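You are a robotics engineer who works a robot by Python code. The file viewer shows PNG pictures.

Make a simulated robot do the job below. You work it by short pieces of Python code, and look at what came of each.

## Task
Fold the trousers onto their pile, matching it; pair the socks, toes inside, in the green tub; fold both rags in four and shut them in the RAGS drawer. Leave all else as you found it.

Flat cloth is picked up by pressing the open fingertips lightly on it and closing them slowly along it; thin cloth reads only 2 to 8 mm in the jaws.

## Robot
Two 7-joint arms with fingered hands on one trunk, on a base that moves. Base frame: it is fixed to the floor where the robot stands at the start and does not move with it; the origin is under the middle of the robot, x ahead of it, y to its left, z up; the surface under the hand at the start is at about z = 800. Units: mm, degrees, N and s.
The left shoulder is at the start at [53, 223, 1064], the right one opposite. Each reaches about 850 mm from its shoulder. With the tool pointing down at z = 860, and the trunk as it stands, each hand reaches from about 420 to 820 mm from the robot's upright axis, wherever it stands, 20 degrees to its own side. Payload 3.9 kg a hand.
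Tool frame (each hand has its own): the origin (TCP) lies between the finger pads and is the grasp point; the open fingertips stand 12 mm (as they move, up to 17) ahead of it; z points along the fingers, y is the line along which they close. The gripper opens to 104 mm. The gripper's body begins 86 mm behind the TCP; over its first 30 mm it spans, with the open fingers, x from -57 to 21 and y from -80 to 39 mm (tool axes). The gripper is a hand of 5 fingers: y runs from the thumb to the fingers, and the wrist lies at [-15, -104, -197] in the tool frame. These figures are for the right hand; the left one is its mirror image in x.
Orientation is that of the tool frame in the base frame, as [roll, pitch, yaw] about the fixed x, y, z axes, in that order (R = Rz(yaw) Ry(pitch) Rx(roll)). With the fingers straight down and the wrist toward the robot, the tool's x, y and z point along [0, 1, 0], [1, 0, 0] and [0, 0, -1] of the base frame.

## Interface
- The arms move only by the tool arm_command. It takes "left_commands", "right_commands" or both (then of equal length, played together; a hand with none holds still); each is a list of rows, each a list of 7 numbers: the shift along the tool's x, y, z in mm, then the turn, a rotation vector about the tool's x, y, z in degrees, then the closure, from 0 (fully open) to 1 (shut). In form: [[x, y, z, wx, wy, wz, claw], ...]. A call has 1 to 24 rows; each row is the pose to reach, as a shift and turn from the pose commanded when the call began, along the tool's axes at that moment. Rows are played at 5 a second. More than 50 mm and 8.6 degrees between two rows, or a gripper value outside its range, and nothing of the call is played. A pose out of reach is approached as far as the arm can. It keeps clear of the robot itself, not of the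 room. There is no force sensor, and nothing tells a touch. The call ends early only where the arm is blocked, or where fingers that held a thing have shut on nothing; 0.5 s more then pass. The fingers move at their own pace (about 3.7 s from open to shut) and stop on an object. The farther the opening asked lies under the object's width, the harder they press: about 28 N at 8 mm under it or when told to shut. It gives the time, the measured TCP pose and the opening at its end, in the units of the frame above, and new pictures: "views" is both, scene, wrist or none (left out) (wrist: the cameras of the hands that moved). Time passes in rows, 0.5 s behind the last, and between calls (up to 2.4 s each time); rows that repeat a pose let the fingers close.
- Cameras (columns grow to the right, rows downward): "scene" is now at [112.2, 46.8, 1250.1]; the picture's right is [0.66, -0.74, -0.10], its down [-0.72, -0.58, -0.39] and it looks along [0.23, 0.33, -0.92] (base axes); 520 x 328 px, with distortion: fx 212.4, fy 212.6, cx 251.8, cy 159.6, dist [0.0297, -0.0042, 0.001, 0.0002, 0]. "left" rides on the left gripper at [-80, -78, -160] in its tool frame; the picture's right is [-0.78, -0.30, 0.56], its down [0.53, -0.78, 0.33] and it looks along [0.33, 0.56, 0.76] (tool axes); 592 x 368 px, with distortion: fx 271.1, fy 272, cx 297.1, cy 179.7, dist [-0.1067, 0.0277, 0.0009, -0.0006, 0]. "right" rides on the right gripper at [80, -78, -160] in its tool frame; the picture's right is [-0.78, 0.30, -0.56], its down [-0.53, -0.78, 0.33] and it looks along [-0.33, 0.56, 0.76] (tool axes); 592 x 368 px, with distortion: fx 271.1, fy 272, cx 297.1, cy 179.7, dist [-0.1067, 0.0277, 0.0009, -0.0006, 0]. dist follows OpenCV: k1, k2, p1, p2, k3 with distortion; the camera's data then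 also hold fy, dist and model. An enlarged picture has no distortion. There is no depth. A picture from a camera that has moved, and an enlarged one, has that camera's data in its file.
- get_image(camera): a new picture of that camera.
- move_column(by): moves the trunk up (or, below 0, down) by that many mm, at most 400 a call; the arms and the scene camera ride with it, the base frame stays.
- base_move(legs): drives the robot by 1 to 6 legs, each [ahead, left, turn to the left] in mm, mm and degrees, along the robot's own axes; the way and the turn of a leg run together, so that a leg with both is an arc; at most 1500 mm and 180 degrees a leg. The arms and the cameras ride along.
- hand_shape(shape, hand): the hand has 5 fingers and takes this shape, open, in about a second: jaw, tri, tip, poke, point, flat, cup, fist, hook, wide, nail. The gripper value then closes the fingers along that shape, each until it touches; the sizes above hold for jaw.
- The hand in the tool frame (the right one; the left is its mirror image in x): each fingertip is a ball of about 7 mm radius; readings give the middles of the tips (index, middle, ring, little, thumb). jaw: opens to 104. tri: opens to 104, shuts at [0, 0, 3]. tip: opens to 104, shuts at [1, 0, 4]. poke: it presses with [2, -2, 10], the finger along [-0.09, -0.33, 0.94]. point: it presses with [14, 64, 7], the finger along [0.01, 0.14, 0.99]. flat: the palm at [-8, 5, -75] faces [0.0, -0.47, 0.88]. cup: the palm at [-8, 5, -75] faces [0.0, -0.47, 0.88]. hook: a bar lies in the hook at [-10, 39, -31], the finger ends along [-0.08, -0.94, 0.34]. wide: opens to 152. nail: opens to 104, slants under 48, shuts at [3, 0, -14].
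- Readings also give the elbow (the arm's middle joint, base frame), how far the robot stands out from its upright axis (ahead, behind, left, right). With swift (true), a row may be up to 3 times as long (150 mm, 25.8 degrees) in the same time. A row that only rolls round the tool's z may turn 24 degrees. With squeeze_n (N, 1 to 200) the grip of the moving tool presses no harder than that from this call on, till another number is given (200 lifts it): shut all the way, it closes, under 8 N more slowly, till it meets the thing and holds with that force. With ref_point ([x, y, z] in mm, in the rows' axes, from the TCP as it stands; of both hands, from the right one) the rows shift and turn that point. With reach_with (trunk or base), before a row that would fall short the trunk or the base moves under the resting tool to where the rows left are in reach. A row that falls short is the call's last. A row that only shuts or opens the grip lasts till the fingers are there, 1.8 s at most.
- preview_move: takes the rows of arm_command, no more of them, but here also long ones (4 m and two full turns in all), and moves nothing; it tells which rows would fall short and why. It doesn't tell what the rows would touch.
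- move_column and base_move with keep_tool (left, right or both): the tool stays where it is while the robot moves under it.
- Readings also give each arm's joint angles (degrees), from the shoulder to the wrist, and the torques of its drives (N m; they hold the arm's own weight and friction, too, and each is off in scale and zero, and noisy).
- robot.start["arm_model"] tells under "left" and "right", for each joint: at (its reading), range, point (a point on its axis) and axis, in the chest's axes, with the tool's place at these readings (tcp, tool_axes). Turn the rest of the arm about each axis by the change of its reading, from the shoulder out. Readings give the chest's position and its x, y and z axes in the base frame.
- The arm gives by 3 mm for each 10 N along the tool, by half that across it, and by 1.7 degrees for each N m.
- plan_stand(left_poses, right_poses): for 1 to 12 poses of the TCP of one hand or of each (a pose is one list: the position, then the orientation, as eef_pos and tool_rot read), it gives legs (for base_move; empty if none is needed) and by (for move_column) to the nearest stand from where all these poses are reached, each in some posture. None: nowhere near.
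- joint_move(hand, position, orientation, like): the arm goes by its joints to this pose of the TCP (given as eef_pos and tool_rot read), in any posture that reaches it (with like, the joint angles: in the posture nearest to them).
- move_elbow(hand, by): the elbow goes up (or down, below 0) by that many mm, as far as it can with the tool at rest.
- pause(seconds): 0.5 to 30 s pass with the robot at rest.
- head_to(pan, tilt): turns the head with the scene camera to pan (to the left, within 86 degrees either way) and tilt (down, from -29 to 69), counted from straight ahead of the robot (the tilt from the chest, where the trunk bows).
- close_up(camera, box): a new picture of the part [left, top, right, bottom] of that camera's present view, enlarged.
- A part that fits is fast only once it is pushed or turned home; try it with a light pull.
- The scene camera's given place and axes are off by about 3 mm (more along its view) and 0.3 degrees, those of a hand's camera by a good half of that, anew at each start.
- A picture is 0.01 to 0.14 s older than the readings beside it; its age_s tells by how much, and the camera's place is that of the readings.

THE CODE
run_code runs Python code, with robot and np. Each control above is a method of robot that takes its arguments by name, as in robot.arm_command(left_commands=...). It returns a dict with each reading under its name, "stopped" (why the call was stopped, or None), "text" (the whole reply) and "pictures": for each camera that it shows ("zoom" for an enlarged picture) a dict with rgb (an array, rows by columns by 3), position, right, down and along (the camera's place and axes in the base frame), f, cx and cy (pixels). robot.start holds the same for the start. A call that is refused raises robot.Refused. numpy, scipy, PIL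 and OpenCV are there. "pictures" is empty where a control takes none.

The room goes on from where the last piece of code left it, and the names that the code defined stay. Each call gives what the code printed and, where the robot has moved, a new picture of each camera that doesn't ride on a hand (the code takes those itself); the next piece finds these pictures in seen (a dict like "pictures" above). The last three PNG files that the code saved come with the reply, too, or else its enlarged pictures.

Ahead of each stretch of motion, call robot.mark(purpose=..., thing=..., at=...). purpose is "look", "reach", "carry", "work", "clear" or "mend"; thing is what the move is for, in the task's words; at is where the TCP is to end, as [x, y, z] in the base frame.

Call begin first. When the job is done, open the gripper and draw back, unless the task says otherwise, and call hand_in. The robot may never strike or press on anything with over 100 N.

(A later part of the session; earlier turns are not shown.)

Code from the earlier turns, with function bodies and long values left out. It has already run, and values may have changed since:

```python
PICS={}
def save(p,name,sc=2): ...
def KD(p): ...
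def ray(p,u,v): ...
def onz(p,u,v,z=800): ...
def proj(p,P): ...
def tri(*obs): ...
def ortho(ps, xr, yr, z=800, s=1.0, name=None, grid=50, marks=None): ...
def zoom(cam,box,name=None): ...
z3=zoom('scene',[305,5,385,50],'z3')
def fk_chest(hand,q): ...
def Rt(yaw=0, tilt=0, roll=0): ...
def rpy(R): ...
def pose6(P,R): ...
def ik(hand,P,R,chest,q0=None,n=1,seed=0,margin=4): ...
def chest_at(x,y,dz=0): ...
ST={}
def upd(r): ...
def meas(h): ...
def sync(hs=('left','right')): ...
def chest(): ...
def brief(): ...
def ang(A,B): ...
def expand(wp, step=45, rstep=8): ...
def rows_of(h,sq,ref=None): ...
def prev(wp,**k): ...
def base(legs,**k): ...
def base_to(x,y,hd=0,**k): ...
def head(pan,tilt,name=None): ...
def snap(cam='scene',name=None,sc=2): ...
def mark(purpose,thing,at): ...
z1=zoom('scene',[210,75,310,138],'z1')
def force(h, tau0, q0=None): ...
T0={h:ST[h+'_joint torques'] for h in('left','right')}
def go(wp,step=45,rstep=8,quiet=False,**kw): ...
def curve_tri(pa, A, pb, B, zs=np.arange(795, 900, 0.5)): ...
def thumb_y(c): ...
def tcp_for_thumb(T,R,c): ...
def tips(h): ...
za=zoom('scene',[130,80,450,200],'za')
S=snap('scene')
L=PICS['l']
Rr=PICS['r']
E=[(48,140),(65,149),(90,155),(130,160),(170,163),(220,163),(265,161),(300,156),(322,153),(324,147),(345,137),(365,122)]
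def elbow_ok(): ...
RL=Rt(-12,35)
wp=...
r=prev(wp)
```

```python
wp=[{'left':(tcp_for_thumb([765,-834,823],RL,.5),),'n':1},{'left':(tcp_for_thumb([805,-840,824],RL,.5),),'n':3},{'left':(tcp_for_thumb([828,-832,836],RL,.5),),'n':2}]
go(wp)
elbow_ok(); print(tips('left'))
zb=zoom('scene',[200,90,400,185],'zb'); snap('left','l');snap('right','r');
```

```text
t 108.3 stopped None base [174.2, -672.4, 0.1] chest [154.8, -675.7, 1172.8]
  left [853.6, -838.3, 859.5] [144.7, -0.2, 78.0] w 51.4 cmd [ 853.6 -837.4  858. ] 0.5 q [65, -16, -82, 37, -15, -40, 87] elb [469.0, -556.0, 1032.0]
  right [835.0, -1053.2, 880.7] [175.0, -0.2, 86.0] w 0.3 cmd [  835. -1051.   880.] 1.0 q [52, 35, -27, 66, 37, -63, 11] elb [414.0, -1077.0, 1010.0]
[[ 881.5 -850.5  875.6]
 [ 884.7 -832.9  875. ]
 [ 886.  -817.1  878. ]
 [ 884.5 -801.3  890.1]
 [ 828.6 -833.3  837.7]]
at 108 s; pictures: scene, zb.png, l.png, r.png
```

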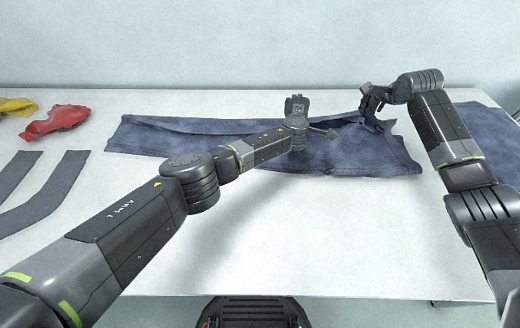

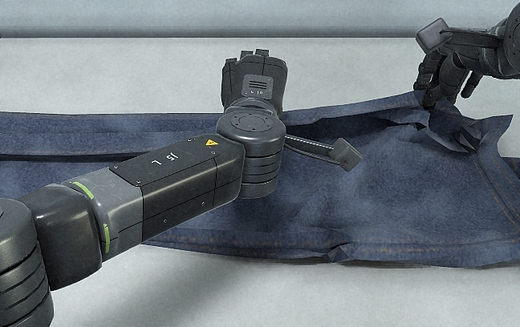

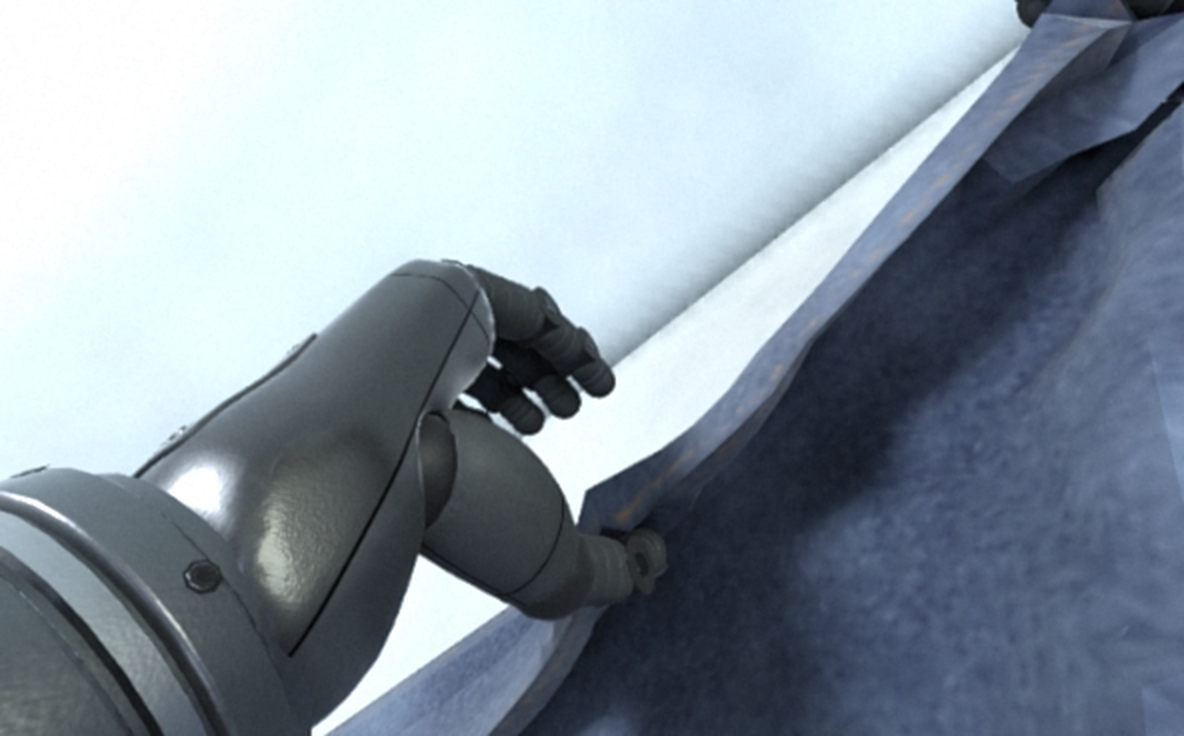

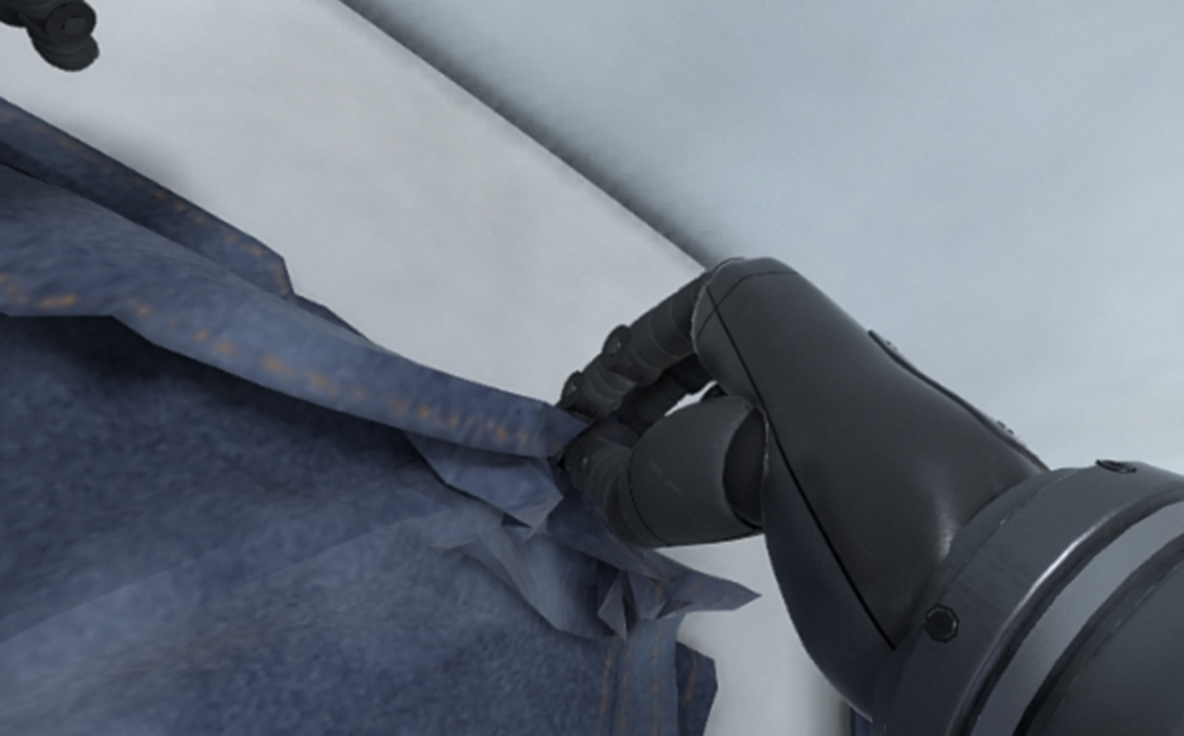

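```python
mark('mend','trousers, unroll the turned-back edge',tcp_for_thumb([885,-600,838],RL,.5))
wp=[{'left':(tcp_for_thumb([865,-800,844],Rt(-12,35),.5),),'right':([850,-1051,862],Rt(-8,0)),'n':3},
    {'left':(tcp_for_thumb([882,-720,840],Rt(-3,35),.5),Rt(-3,35)),'right':([860,-1051,845],Rt(-12,-5)),'n':4},
    {'left':(tcp_for_thumb([885,-600,838],Rt(8,35),.5),Rt(8,35)),'n':5}]
r=prev(wp)
if 'every row' in r['text']: go(wp)
elbow_ok(); print(tips('left'))
zb=zoom('scene',[100,70,430,200],'zb'); snap('left','l');snap('right','r');
```

```text
12 rows: every row is in reach
left fingertips at the last pose, as now bent (base frame): [[941.0, -598.0, 877.0], [939.0, -581.0, 877.0], [934.0, -565.0, 880.0], [928.0, -551.0, 892.0], [886.0, -600.0, 839.0]]
right fingertips at the last pose, as now bent (base frame): [[871.0, -1045.0, 840.0], [865.0, -1066.0, 842.0], [856.0, -1080.0, 846.0], [856.0, -1095.0, 858.0], [862.0, -1054.0, 847.0]]
t 112.0 stopped None base [174.2, -672.4, 0.1] chest [155.2, -674.5, 1172.9]
  left [911.0, -596.0, 861.8] [144.9, -0.2, 98.1] w 51.4 cmd [ 910.9 -596.4  860. ] 0.5 q [67, 9, -82, 54, -9, -51, 91] elb [487.0, -415.0, 1034.0]
  right [859.4, -1051.8, 847.1] [-175.3, 0.1, 78.1] w 0.3 cmd [  860. -1051.   845.] 1.0 q [64, 26, -31, 40, 32, -63, 12] elb [465.0, -1027.0, 1043.0]
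[[ 941.5 -597.9  877.8]
 [ 938.4 -580.2  877.2]
 [ 934.2 -565.   880.2]
 [ 927.4 -550.6  892.3]
 [ 885.7 -599.9  840.1]]
at 112 s; pictures: scene, zb.png, l.png, r.png
```

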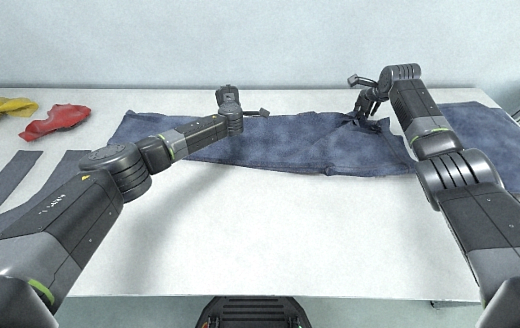

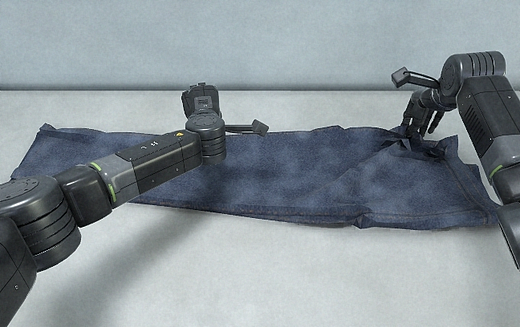

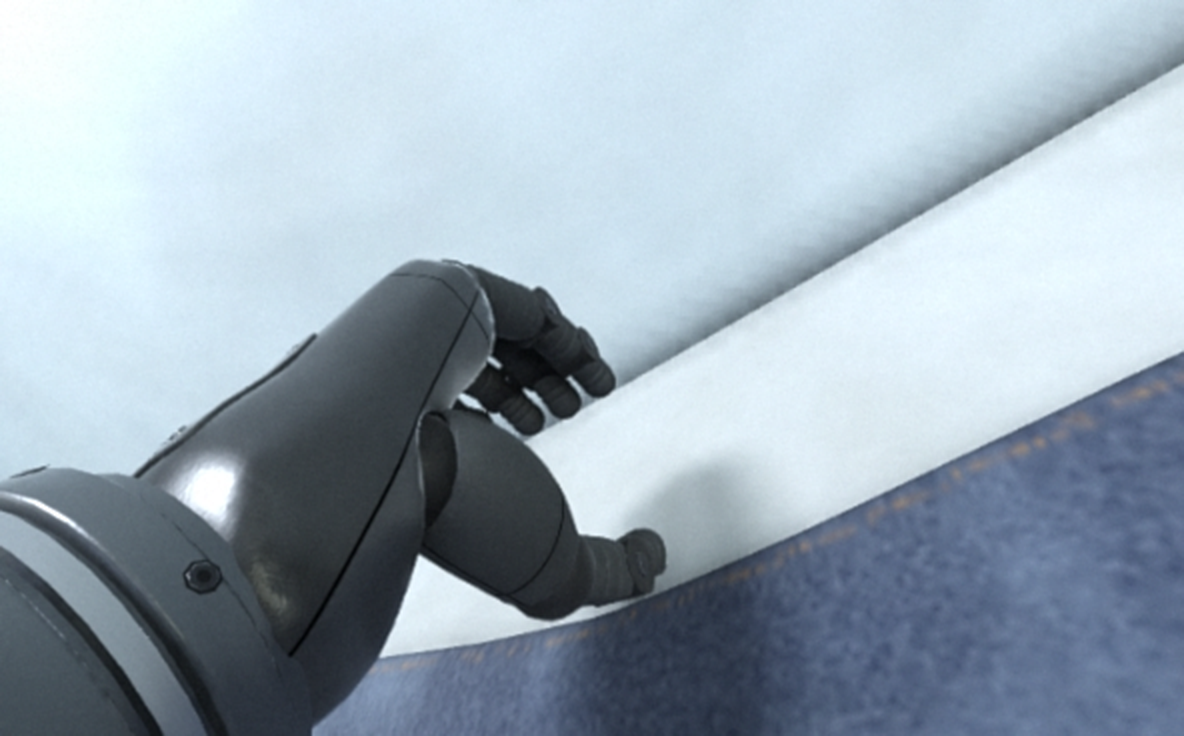

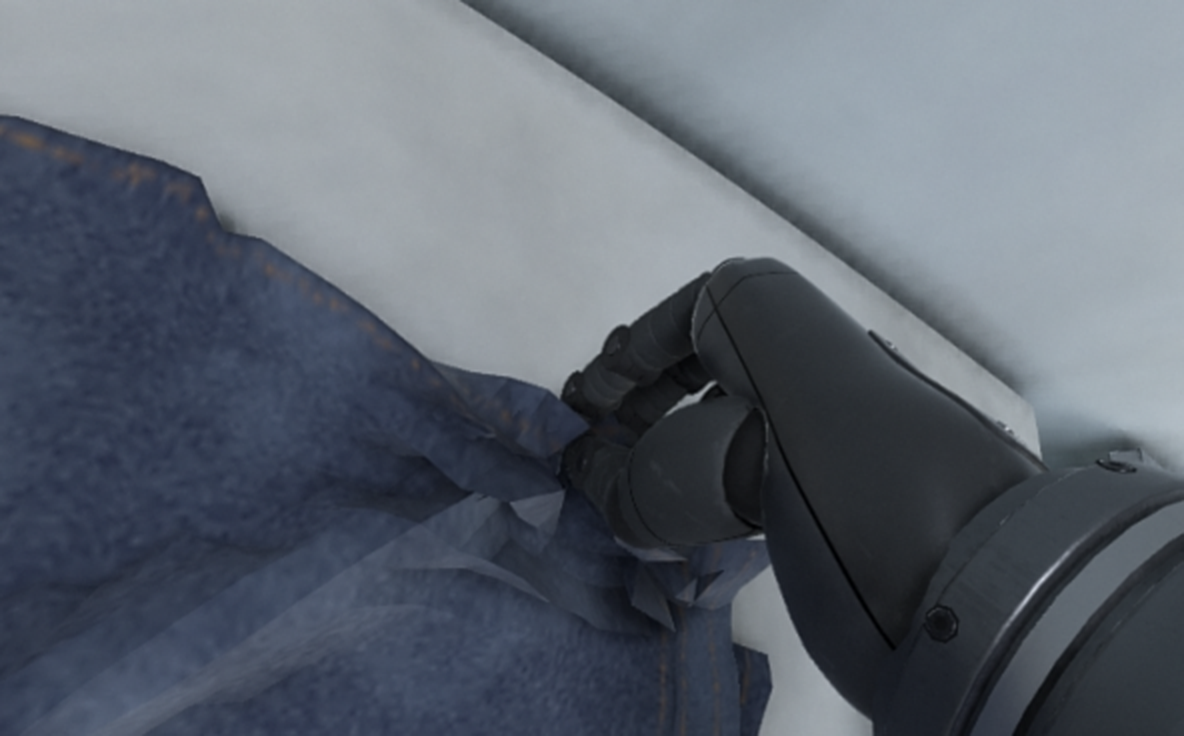

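```python
mark('clear','trousers',[760,-1090,930])
wp=[{'right':([862,-1051,848],None,0.6),'left':([890,-560,890],Rt(8,28),0.4),'n':2},{'right':([850,-1055,890],Rt(-10,0),0.4),'left':([840,-450,915],Rt(5,15),0.3),'n':3},{'right':([680,-1150,950],Rt(0,0),0.2),'left':([680,-220,950],Rt(0,0),0.2)}]
go(wp); elbow_ok()
S=snap('scene'); ortho(S,(500,1050),(-1300,-100),z=815,s=1.2,name='o',grid=50)
snap('left','l');snap('right','r');
```

```text
t 115.8 stopped None base [174.2, -672.4, 0.1] chest [152.9, -673.2, 1172.8]
  left [680.1, -219.2, 950.4] [-180.0, 0.0, 89.7] w 82.6 cmd [ 680. -220.  950.] 0.2 q [76, 77, -74, 95, 74, -54, 21] elb [280.0, -135.0, 1151.0]
  right [678.7, -1150.7, 951.1] [-180.0, 0.0, 90.1] w 83.6 cmd [  680. -1150.   950.] 0.2 q [32, 62, -10, 92, 61, -75, 7] elb [289.0, -1184.0, 1046.0]
at 116 s; pictures: scene, o.png, l.png, r.png
```

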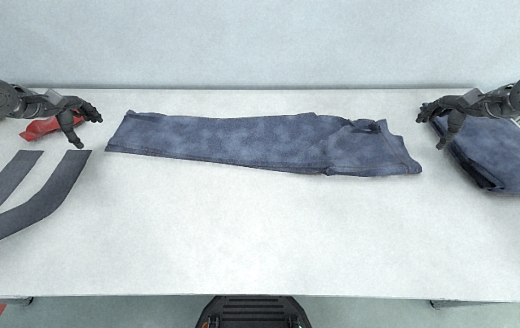

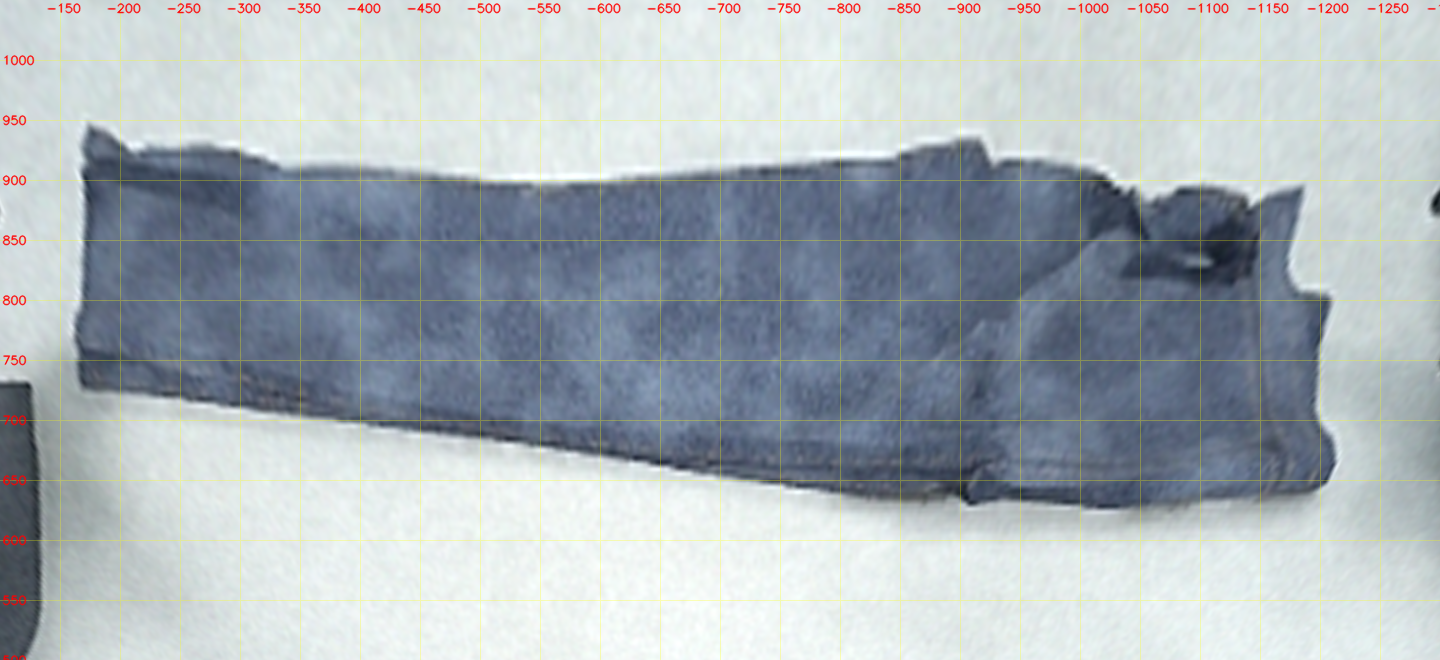

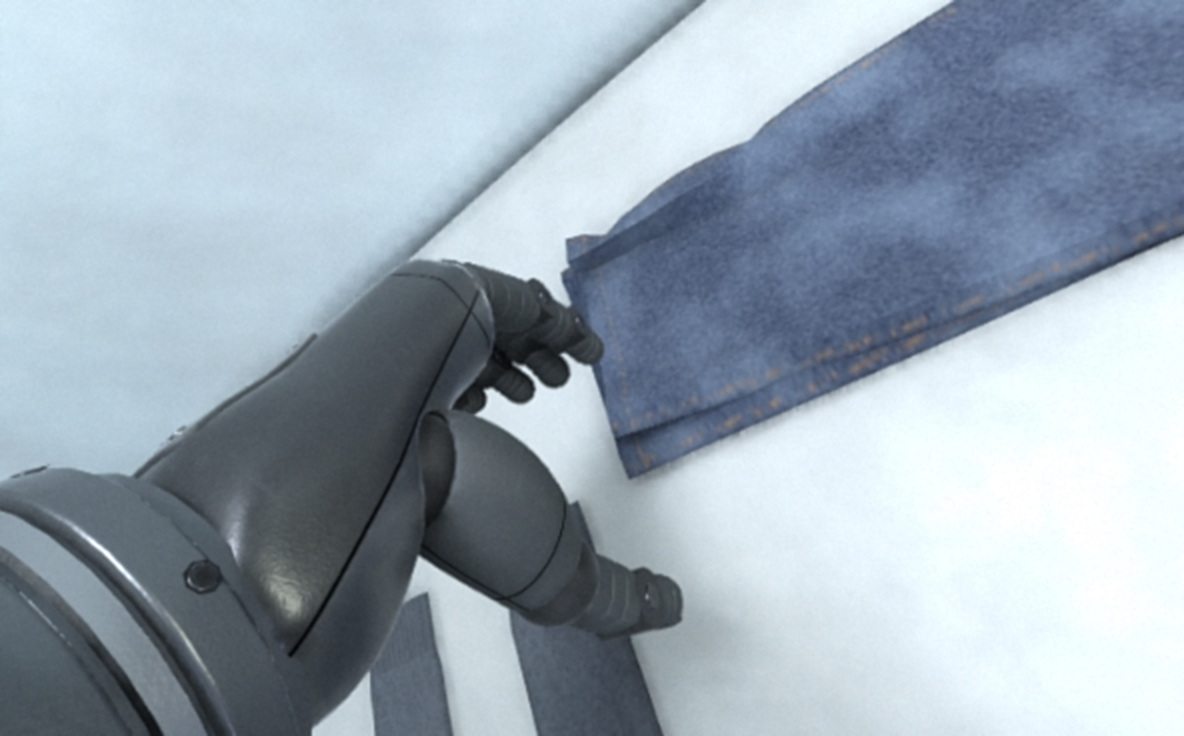

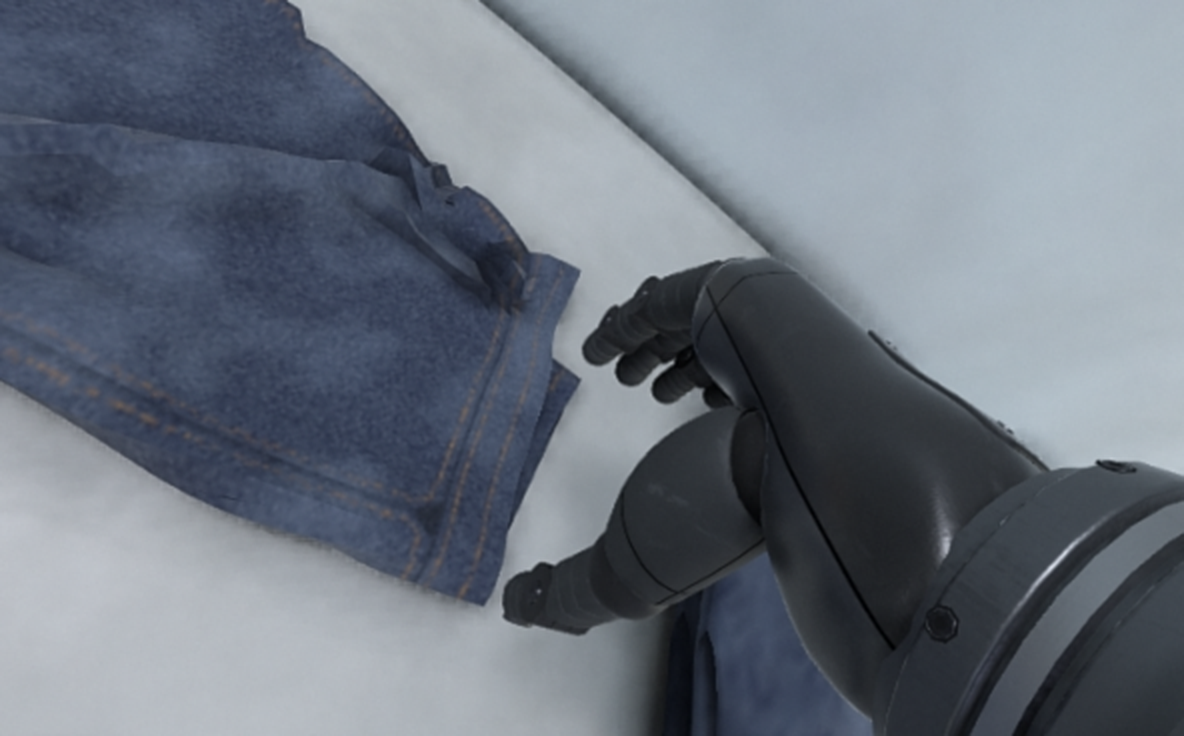

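```python
zb=zoom('scene',[305,105,430,184],'zb'); za=zoom('scene',[95,100,200,166],'za'); zr=zoom('right',[150,60,330,220],'zr')
Rr=PICS['r'];L=PICS['l']
```

```text
at 116 s; pictures: zb.png, za.png, zr.png
```

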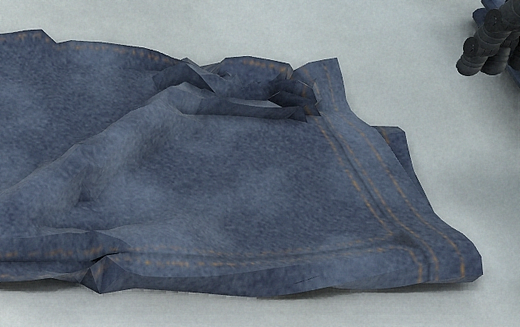

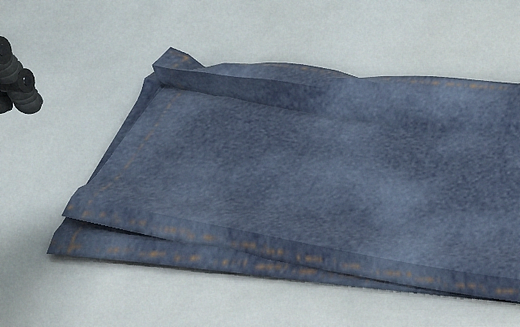

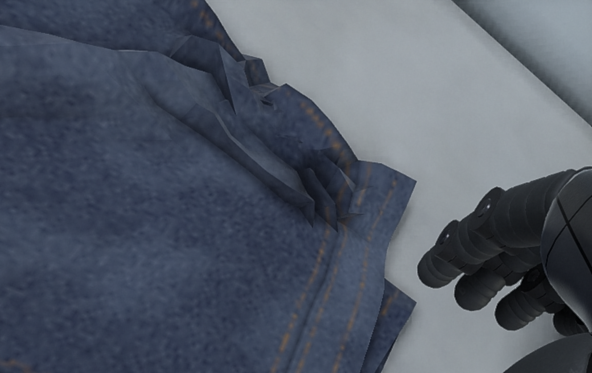

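```python
def T(*o):
    X,e=tri(*o); return X.round(1).tolist(),e
print('top waist corner',T((zb,337,58),(zr,416,181)))
print('low waist corner',T((zb,402,129),(zr,416,303)))
print('fold at waist',T((zb,482,274),(Rr,243,302)))
print('centre seam',T((zb,407,242),(Rr,215,256)))
print('crumple',T((zb,186,83),(zr,150,52)),T((zb,292,70),(zr,358,161)))
print('hem low inner',T((za,47,253),(L,315,238)),'hem top inner',T((za,62,215),(L,308,219)),'hem top outer',T((za,171,47),(L,283,119.5)))
print('low notch?',onz(Rr,152,19,815))
```

```text
top waist corner ([846.4, -1151.6, 853.2], [2.1, 2.1])
low waist corner ([779.9, -1187.0, 838.4], [1.5, 1.5])
fold at waist ([637.0, -1188.0, 831.7], [2.8, 2.8])
centre seam ([662.9, -1139.0, 838.5], [3.7, 3.7])
crumple ([803.7, -1005.6, 861.5], [3.3, 3.3]) ([844.5, -1118.0, 839.8], [2.9, 2.9])
hem low inner ([731.6, -161.3, 807.4], [0.4, 0.4]) hem top inner ([754.6, -168.0, 820.2], [1.7, 1.7]) hem top outer ([924.0, -190.6, 829.2], [2.3, 2.3])
low notch? [ 899.44210678 -918.1945667   815.        ]
at 116 s; pictures: none, as the robot has not moved
```

```python
print('top near-left',onz(z3,350,213,842).round(),'low near-left',onz(z3,320,248,815).round(),'top near-right',onz(z3,472,165,845).round(),'low near-right',onz(z3,453,195,815).round())
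print('far-left top',onz(z1,35,92,850).round(),'far-left low',onz(z1,40,113,822).round(),'far waist corner',onz(z1,183,42,855).round(),'far right',onz(z1,260,45,835).round())
ortho([z3],(500,1050),(-1750,-1250),z=850,s=1.2,name='o1',grid=50)
ortho([z1],(500,1050),(-1750,-1250),z=850,s=1.2,name='o2',grid=50)
zc=zoom('scene',[410,90,520,200],'zc')
```

```text
top near-left [  584. -1409.   842.] low near-left [  590. -1394.   815.] top near-right [  572. -1627.   845.] low near-right [  579. -1639.   815.]
far-left top [  929. -1319.   850.] far-left low [  940. -1333.   822.] far waist corner [  937. -1509.   855.] far right [  926. -1613.   835.]
at 116 s; pictures: o1.png, o2.png, zc.png
```

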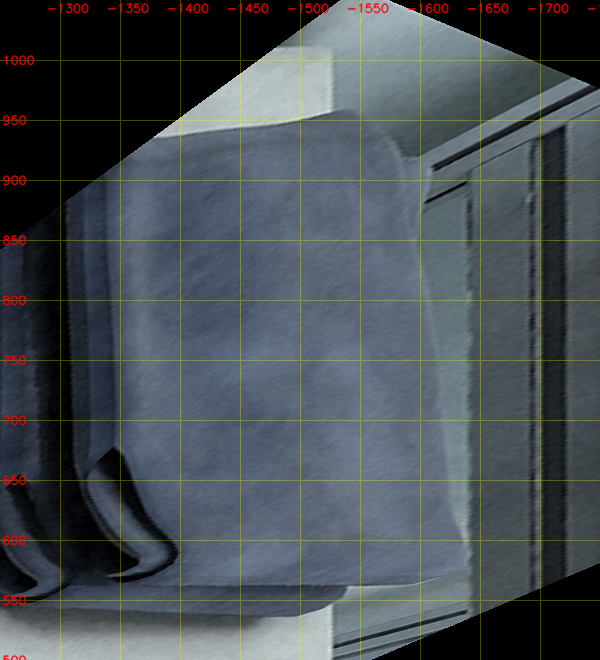

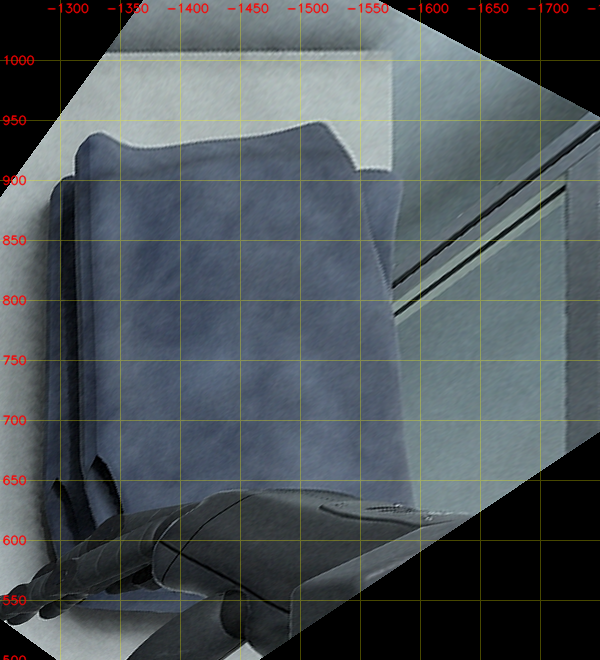

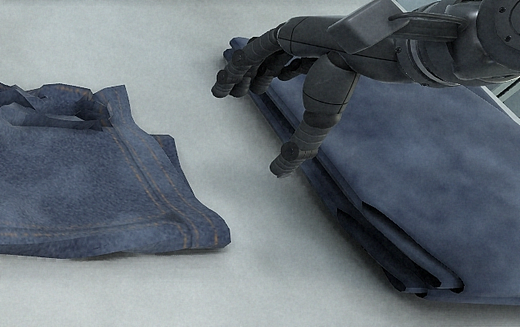

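```python
mark('reach','trousers, hems',[825,-205,812])
base_to(240,-400)
RL=Rt(-90,4)
wp=[{'left':([820,-195,875],RL,0.1)}]
r=prev(wp)
if 'every row' in r['text']: go(wp)
elbow_ok(); snap('left','l'); S=snap('scene'); ortho(S,(500,1050),(-900,100),z=812,s=1.2,name='o',grid=50);
```

```text
t 118.2 stopped None base [235.5, -402.2, 0.5] chest [218.1, -400.2, 1172.8]
  left [744.5, 54.6, 949.9] [-180.0, 0.1, 89.8] w 82.6 cmd [744.5  54.6 949.9] 0.2 q [76, 77, -74, 95, 74, -54, 21] elb [344.0, 138.0, 1151.0]
  right [744.7, -876.8, 951.4] [-180.0, 0.0, 90.2] w 83.6 cmd [ 744.7 -876.8  951.4] 0.2 q [32, 62, -10, 92, 61, -75, 7] elb [355.0, -911.0, 1046.0]
12 rows: every row is in reach
left fingertips at the last pose, as now bent (base frame): [[814.0, -245.0, 875.0], [831.0, -245.0, 875.0], [848.0, -244.0, 879.0], [862.0, -242.0, 892.0], [821.0, -146.0, 869.0]]
t 121.3 stopped None base [235.5, -402.1, 0.5] chest [218.9, -401.8, 1172.3]
  left [820.1, -196.2, 875.3] [176.0, 0.1, 0.0] w 91.7 cmd [ 820. -195.  875.] 0.1 q [74, 30, -69, 46, 111, -80, -82] elb [536.0, -28.0, 1087.0]
  right [744.6, -878.0, 950.9] [-180.0, 0.0, 90.2] w 83.6 cmd [ 744.7 -876.8  951.4] 0.2 q [32, 62, -10, 92, 61, -75, 7] elb [355.0, -912.0, 1046.0]
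at 121 s; pictures: scene, l.png, o.png
```

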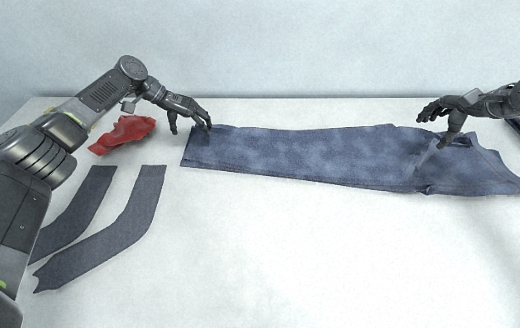

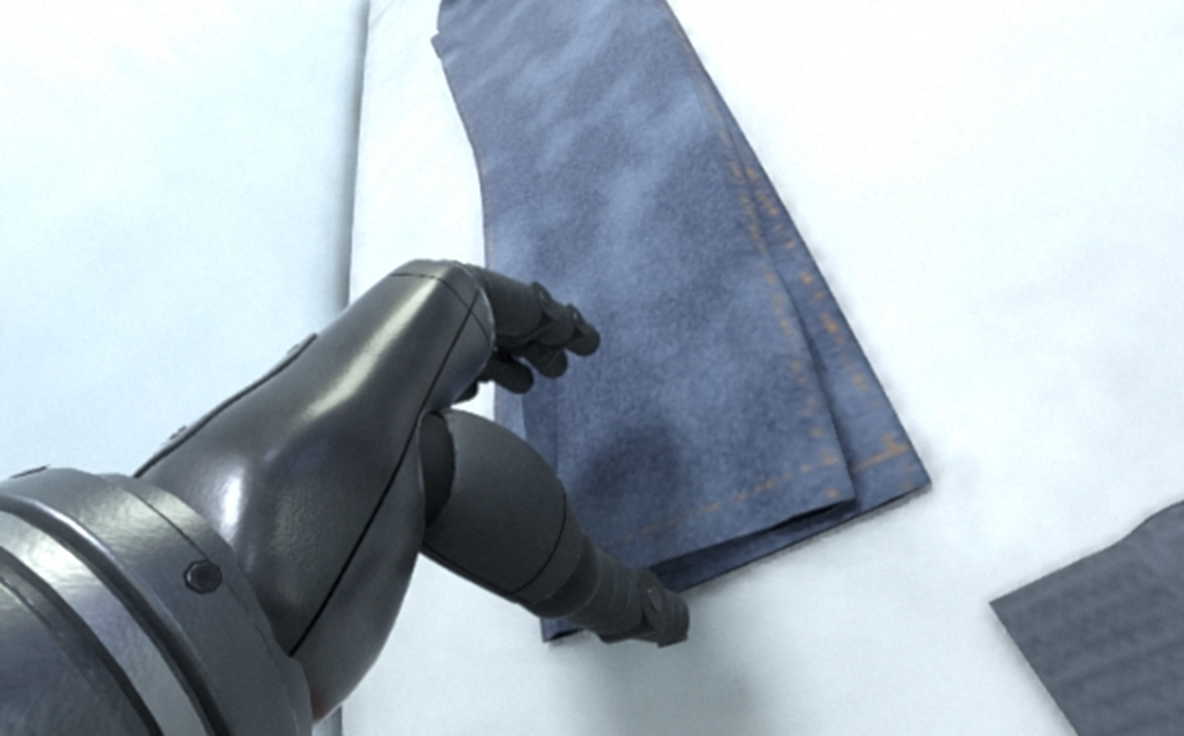

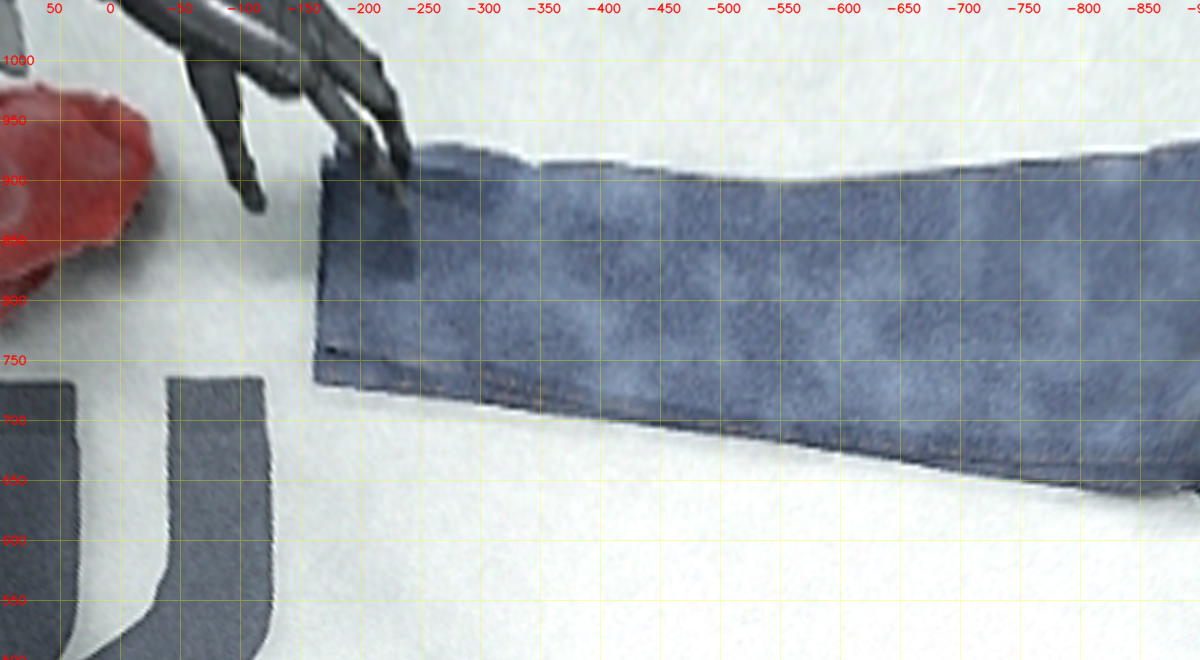

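```python
zl=zoom('left',[260,200,480,340],'zl')
print(onz(PICS['l'],350,292,803),onz(PICS['l'],465,243,805))
T0['left']=ST['left_joint torques']
RL=Rt(-92,3)
go([{'left':([820,-201,830],RL,0.12),'n':2},{'left':([820,-201,812],),'n':3}])
print(force('left',T0['left']).round(1),tips('left'))
zr=zoom('left',[200,130,480,340],'zr')
```

```text
[ 832.03339009 -161.52114582  803.        ] [ 732.86300769 -156.19964608  805.        ]
t 122.6 stopped None base [235.5, -402.1, 0.5] chest [218.8, -402.3, 1173.0]
  left [821.0, -202.2, 813.2] [177.0, -0.3, -1.8] w 89.9 cmd [ 820. -201.  812.] 0.12 q [71, 25, -72, 36, 112, -77, -91] elb [542.0, -56.0, 1066.0]
  right [744.8, -878.5, 950.4] [-179.9, -0.1, 90.2] w 83.6 cmd [ 744.7 -876.8  951.4] 0.2 q [32, 62, -10, 92, 61, -75, 7] elb [355.0, -912.0, 1047.0]
[-0.5  0.5  2.8] [[ 813.5 -255.6  812.5]
 [ 829.9 -255.5  811.7]
 [ 846.  -255.5  815.6]
 [ 861.9 -255.7  833.4]
 [ 822.3 -148.5  807.6]]
at 123 s; pictures: scene, zl.png, zr.png
```

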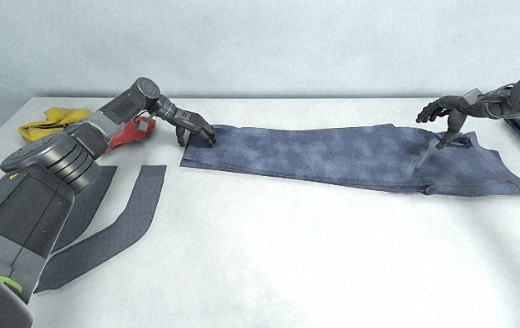

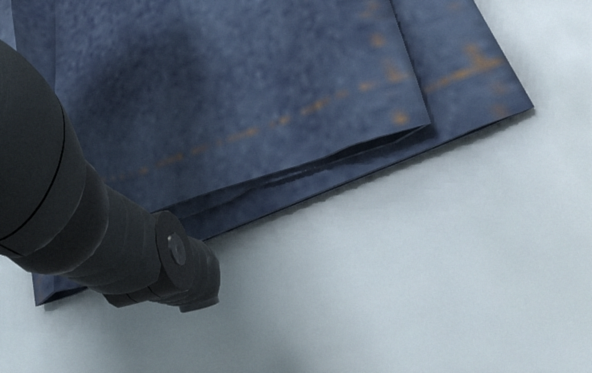

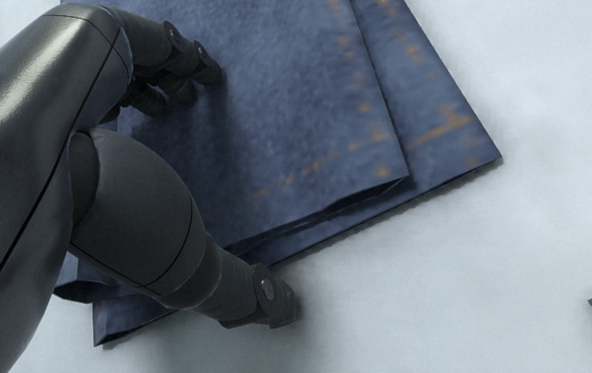

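```python
go([{'left':([819,-243,811.5],Rt(-92,1),1.0),'n':15},{'left':(None,None,1.0)}],squeeze_n=20)
print(force('left',T0['left']).round(1),tips('left'))
zr=zoom('left',[200,130,480,340],'zr'); za=zoom('scene',[160,105,260,175],'za')
```

```text
t 126.2 stopped None base [235.5, -402.1, 0.5] chest [217.8, -402.3, 1173.0]
  left [819.9, -243.7, 815.4] [178.9, 0.0, -1.9] w 14.0 cmd [ 819.  -243.   811.5] 1.0 q [71, 22, -72, 40, 109, -74, -84] elb [547.0, -70.0, 1065.0]
  right [744.5, -878.5, 950.6] [-180.0, -0.1, 90.2] w 83.6 cmd [ 744.7 -876.8  951.4] 0.2 q [32, 62, -10, 92, 61, -75, 7] elb [355.0, -911.0, 1047.0]
[-0.7  2.8  8.2] [[ 813.8 -257.3  811.8]
 [ 830.3 -256.2  812.5]
 [ 846.6 -253.9  815.1]
 [ 861.3 -255.7  827.9]
 [ 817.8 -236.7  815.9]]
at 126 s; pictures: scene, zr.png, za.png
```

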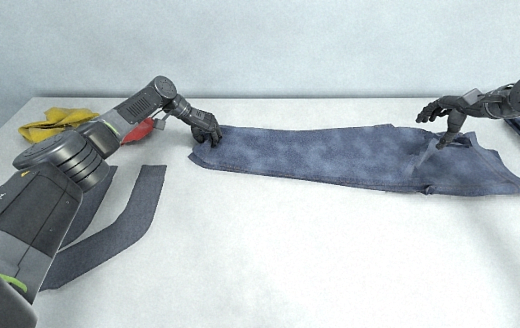

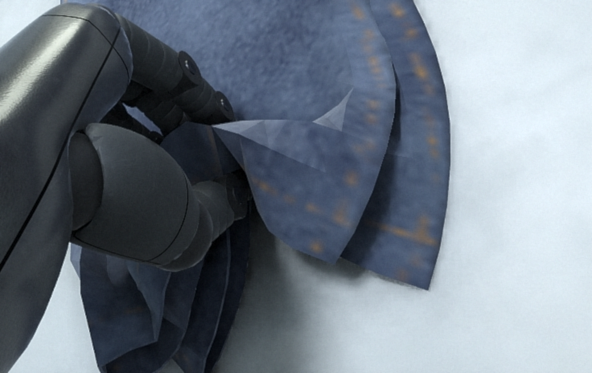

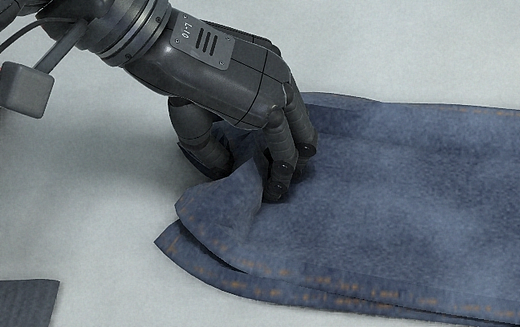

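```python
mark('work','trousers, fold the hem third in',[802,-685,850])
wp=[{'left':([819,-255,850],),'step':20},{'left':([816,-330,945],Rt(-92,-8)),'step':35}]
r=prev(wp)
if 'every row' in r['text']: go(wp)
zr=snap('left','l'); za=zoom('scene',[150,70,310,185],'za')
```

```text
7 rows: every row is in reach
left fingertips at the last pose, as now bent (base frame): [[810.0, -343.0, 939.0], [827.0, -343.0, 940.0], [843.0, -340.0, 944.0], [858.0, -345.0, 955.0], [815.0, -324.0, 946.0]]
t 128.4 stopped None base [235.5, -402.1, 0.5] chest [219.6, -402.5, 1172.1]
  left [816.9, -331.1, 945.0] [-171.9, 0.0, -1.8] w 6.6 cmd [ 816. -330.  945.] 1.0 q [85, 17, -77, 53, 103, -79, -59] elb [573.0, -99.0, 1137.0]
  right [745.2, -877.9, 950.7] [-179.9, 0.0, 90.2] w 83.6 cmd [ 744.7 -876.8  951.4] 0.2 q [32, 62, -10, 92, 61, -75, 7] elb [355.0, -912.0, 1046.0]
at 129 s; pictures: scene, l.png, za.png
```

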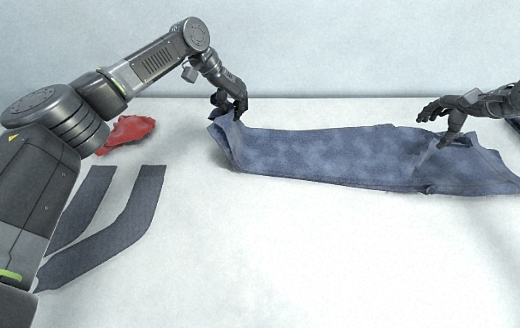

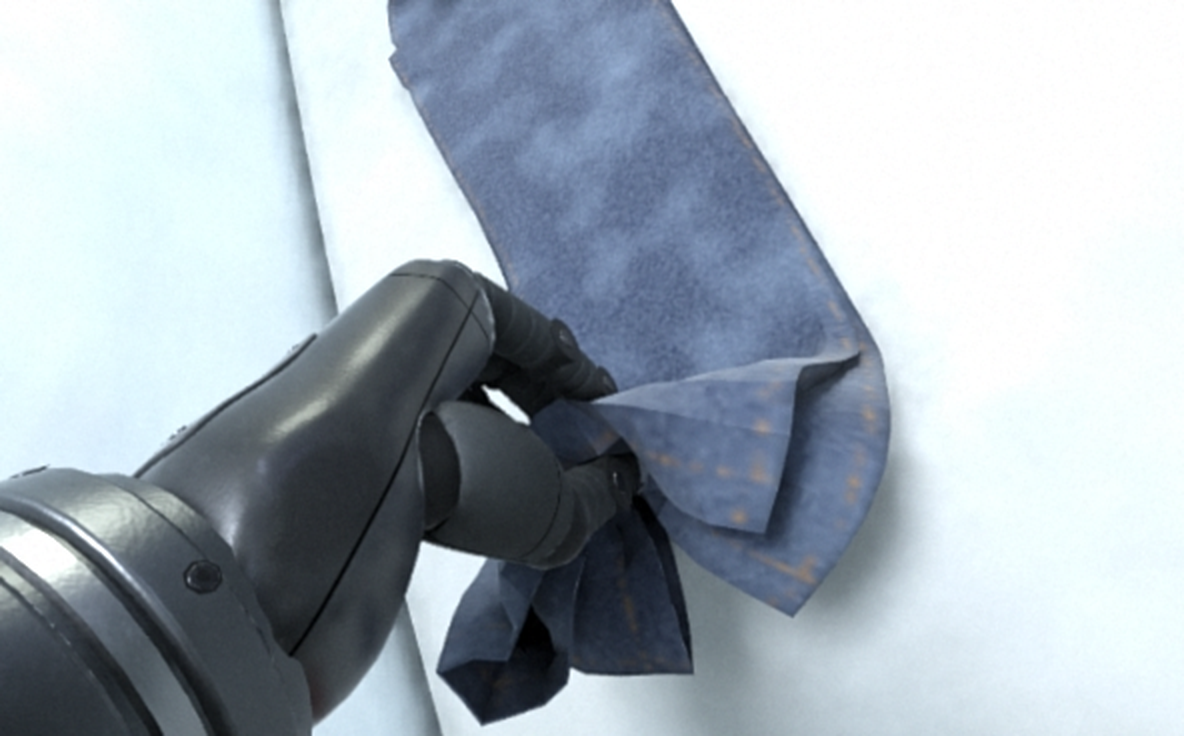

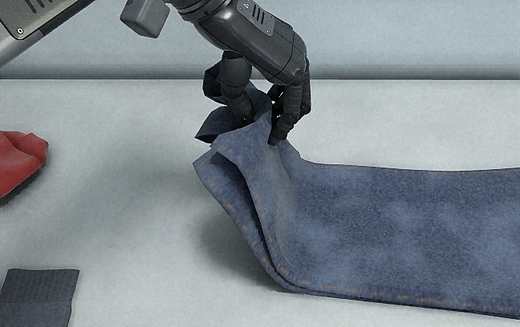

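```python
go([{'left':([800,-352,975],Rt(-92,-12)),'step':30}],quiet=True)
base([[20,-250,0]])
za=zoom('scene',[130,60,330,200],'za')
wp=[{'left':([808,-650,925],Rt(-93,-22)),'step':30},{'left':([803,-685,858],Rt(-93,-32)),'step':25}]
r=prev(wp)
if 'every row' in r['text']: go(wp)
snap('left','l'); zb=zoom('scene',[150,80,350,210],'zb')
```

```text
t 133.1 stopped None base [258.2, -650.8, 0.5] chest [241.1, -652.7, 1172.9]
  left [822.2, -603.6, 974.6] [-167.8, -0.1, -1.9] w 6.3 cmd [ 822.2 -603.6  974.6] 1.0 q [90, 15, -80, 58, 102, -80, -51] elb [598.0, -357.0, 1159.0]
  right [766.7, -1128.5, 949.5] [-179.9, -0.2, 90.1] w 83.6 cmd [  766.7 -1128.5   949.5] 0.2 q [32, 62, -10, 92, 61, -75, 7] elb [376.0, -1160.0, 1047.0]
7 rows: every row is in reach
left fingertips at the last pose, as now bent (base frame): [[797.0, -692.0, 848.0], [813.0, -691.0, 849.0], [829.0, -690.0, 855.0], [845.0, -698.0, 865.0], [802.0, -678.0, 860.0]]
t 136.8 stopped None base [258.2, -650.8, 0.5] chest [241.0, -652.2, 1172.9]
  left [802.9, -683.7, 857.9] [-148.4, -0.1, -2.8] w 6.3 cmd [ 803. -685.  858.] 1.0 q [83, -8, -91, 38, 88, -79, -47] elb [595.0, -492.0, 1121.0]
  right [767.0, -1126.9, 950.4] [-179.9, 0.0, 90.2] w 83.6 cmd [  766.7 -1128.5   949.5] 0.2 q [32, 62, -10, 92, 60, -75, 7] elb [377.0, -1160.0, 1047.0]
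at 138 s; pictures: scene, za.png, l.png, zb.png
```

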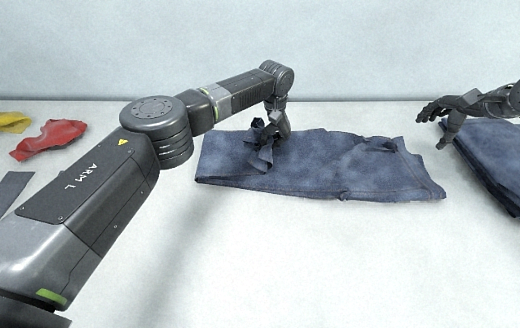

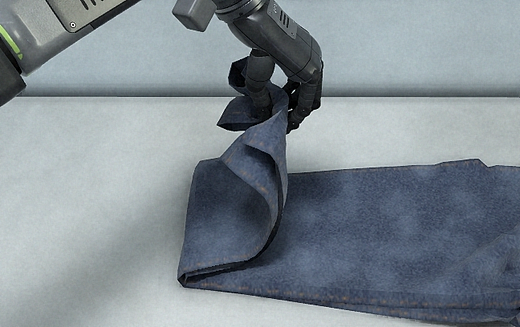

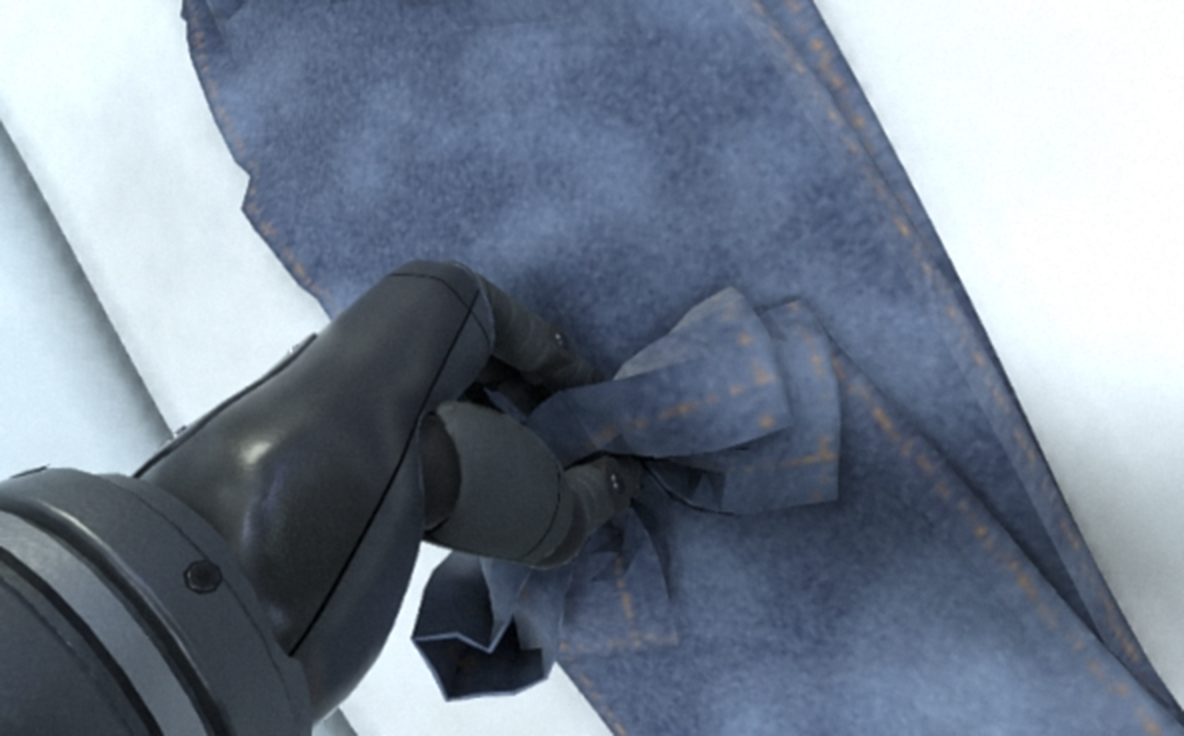

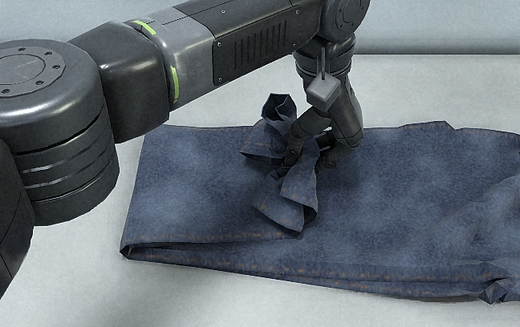

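```python
S=snap('scene'); ortho(S,(500,1050),(-1400,-300),z=818,s=1.2,name='o',grid=50)
print(onz(zb,120,251,815),onz(zb,146,128,825))
prev([{'left':([800,-760,845],Rt(-80,-10),0.5)},{'left':([798,-800,850],Rt(-70,0),0.5)}])
```

```text
[ 698.69325424 -470.78266906  815.        ] [ 901.50559662 -475.88140404  825.        ]
6 rows: every row is in reach
left fingertips at the last pose, as now bent (base frame): [[797.0, -811.0, 846.0], [812.0, -805.0, 847.0], [825.0, -795.0, 850.0], [840.0, -790.0, 862.0], [795.0, -793.0, 849.0]]
at 138 s; pictures: scene, o.png
```

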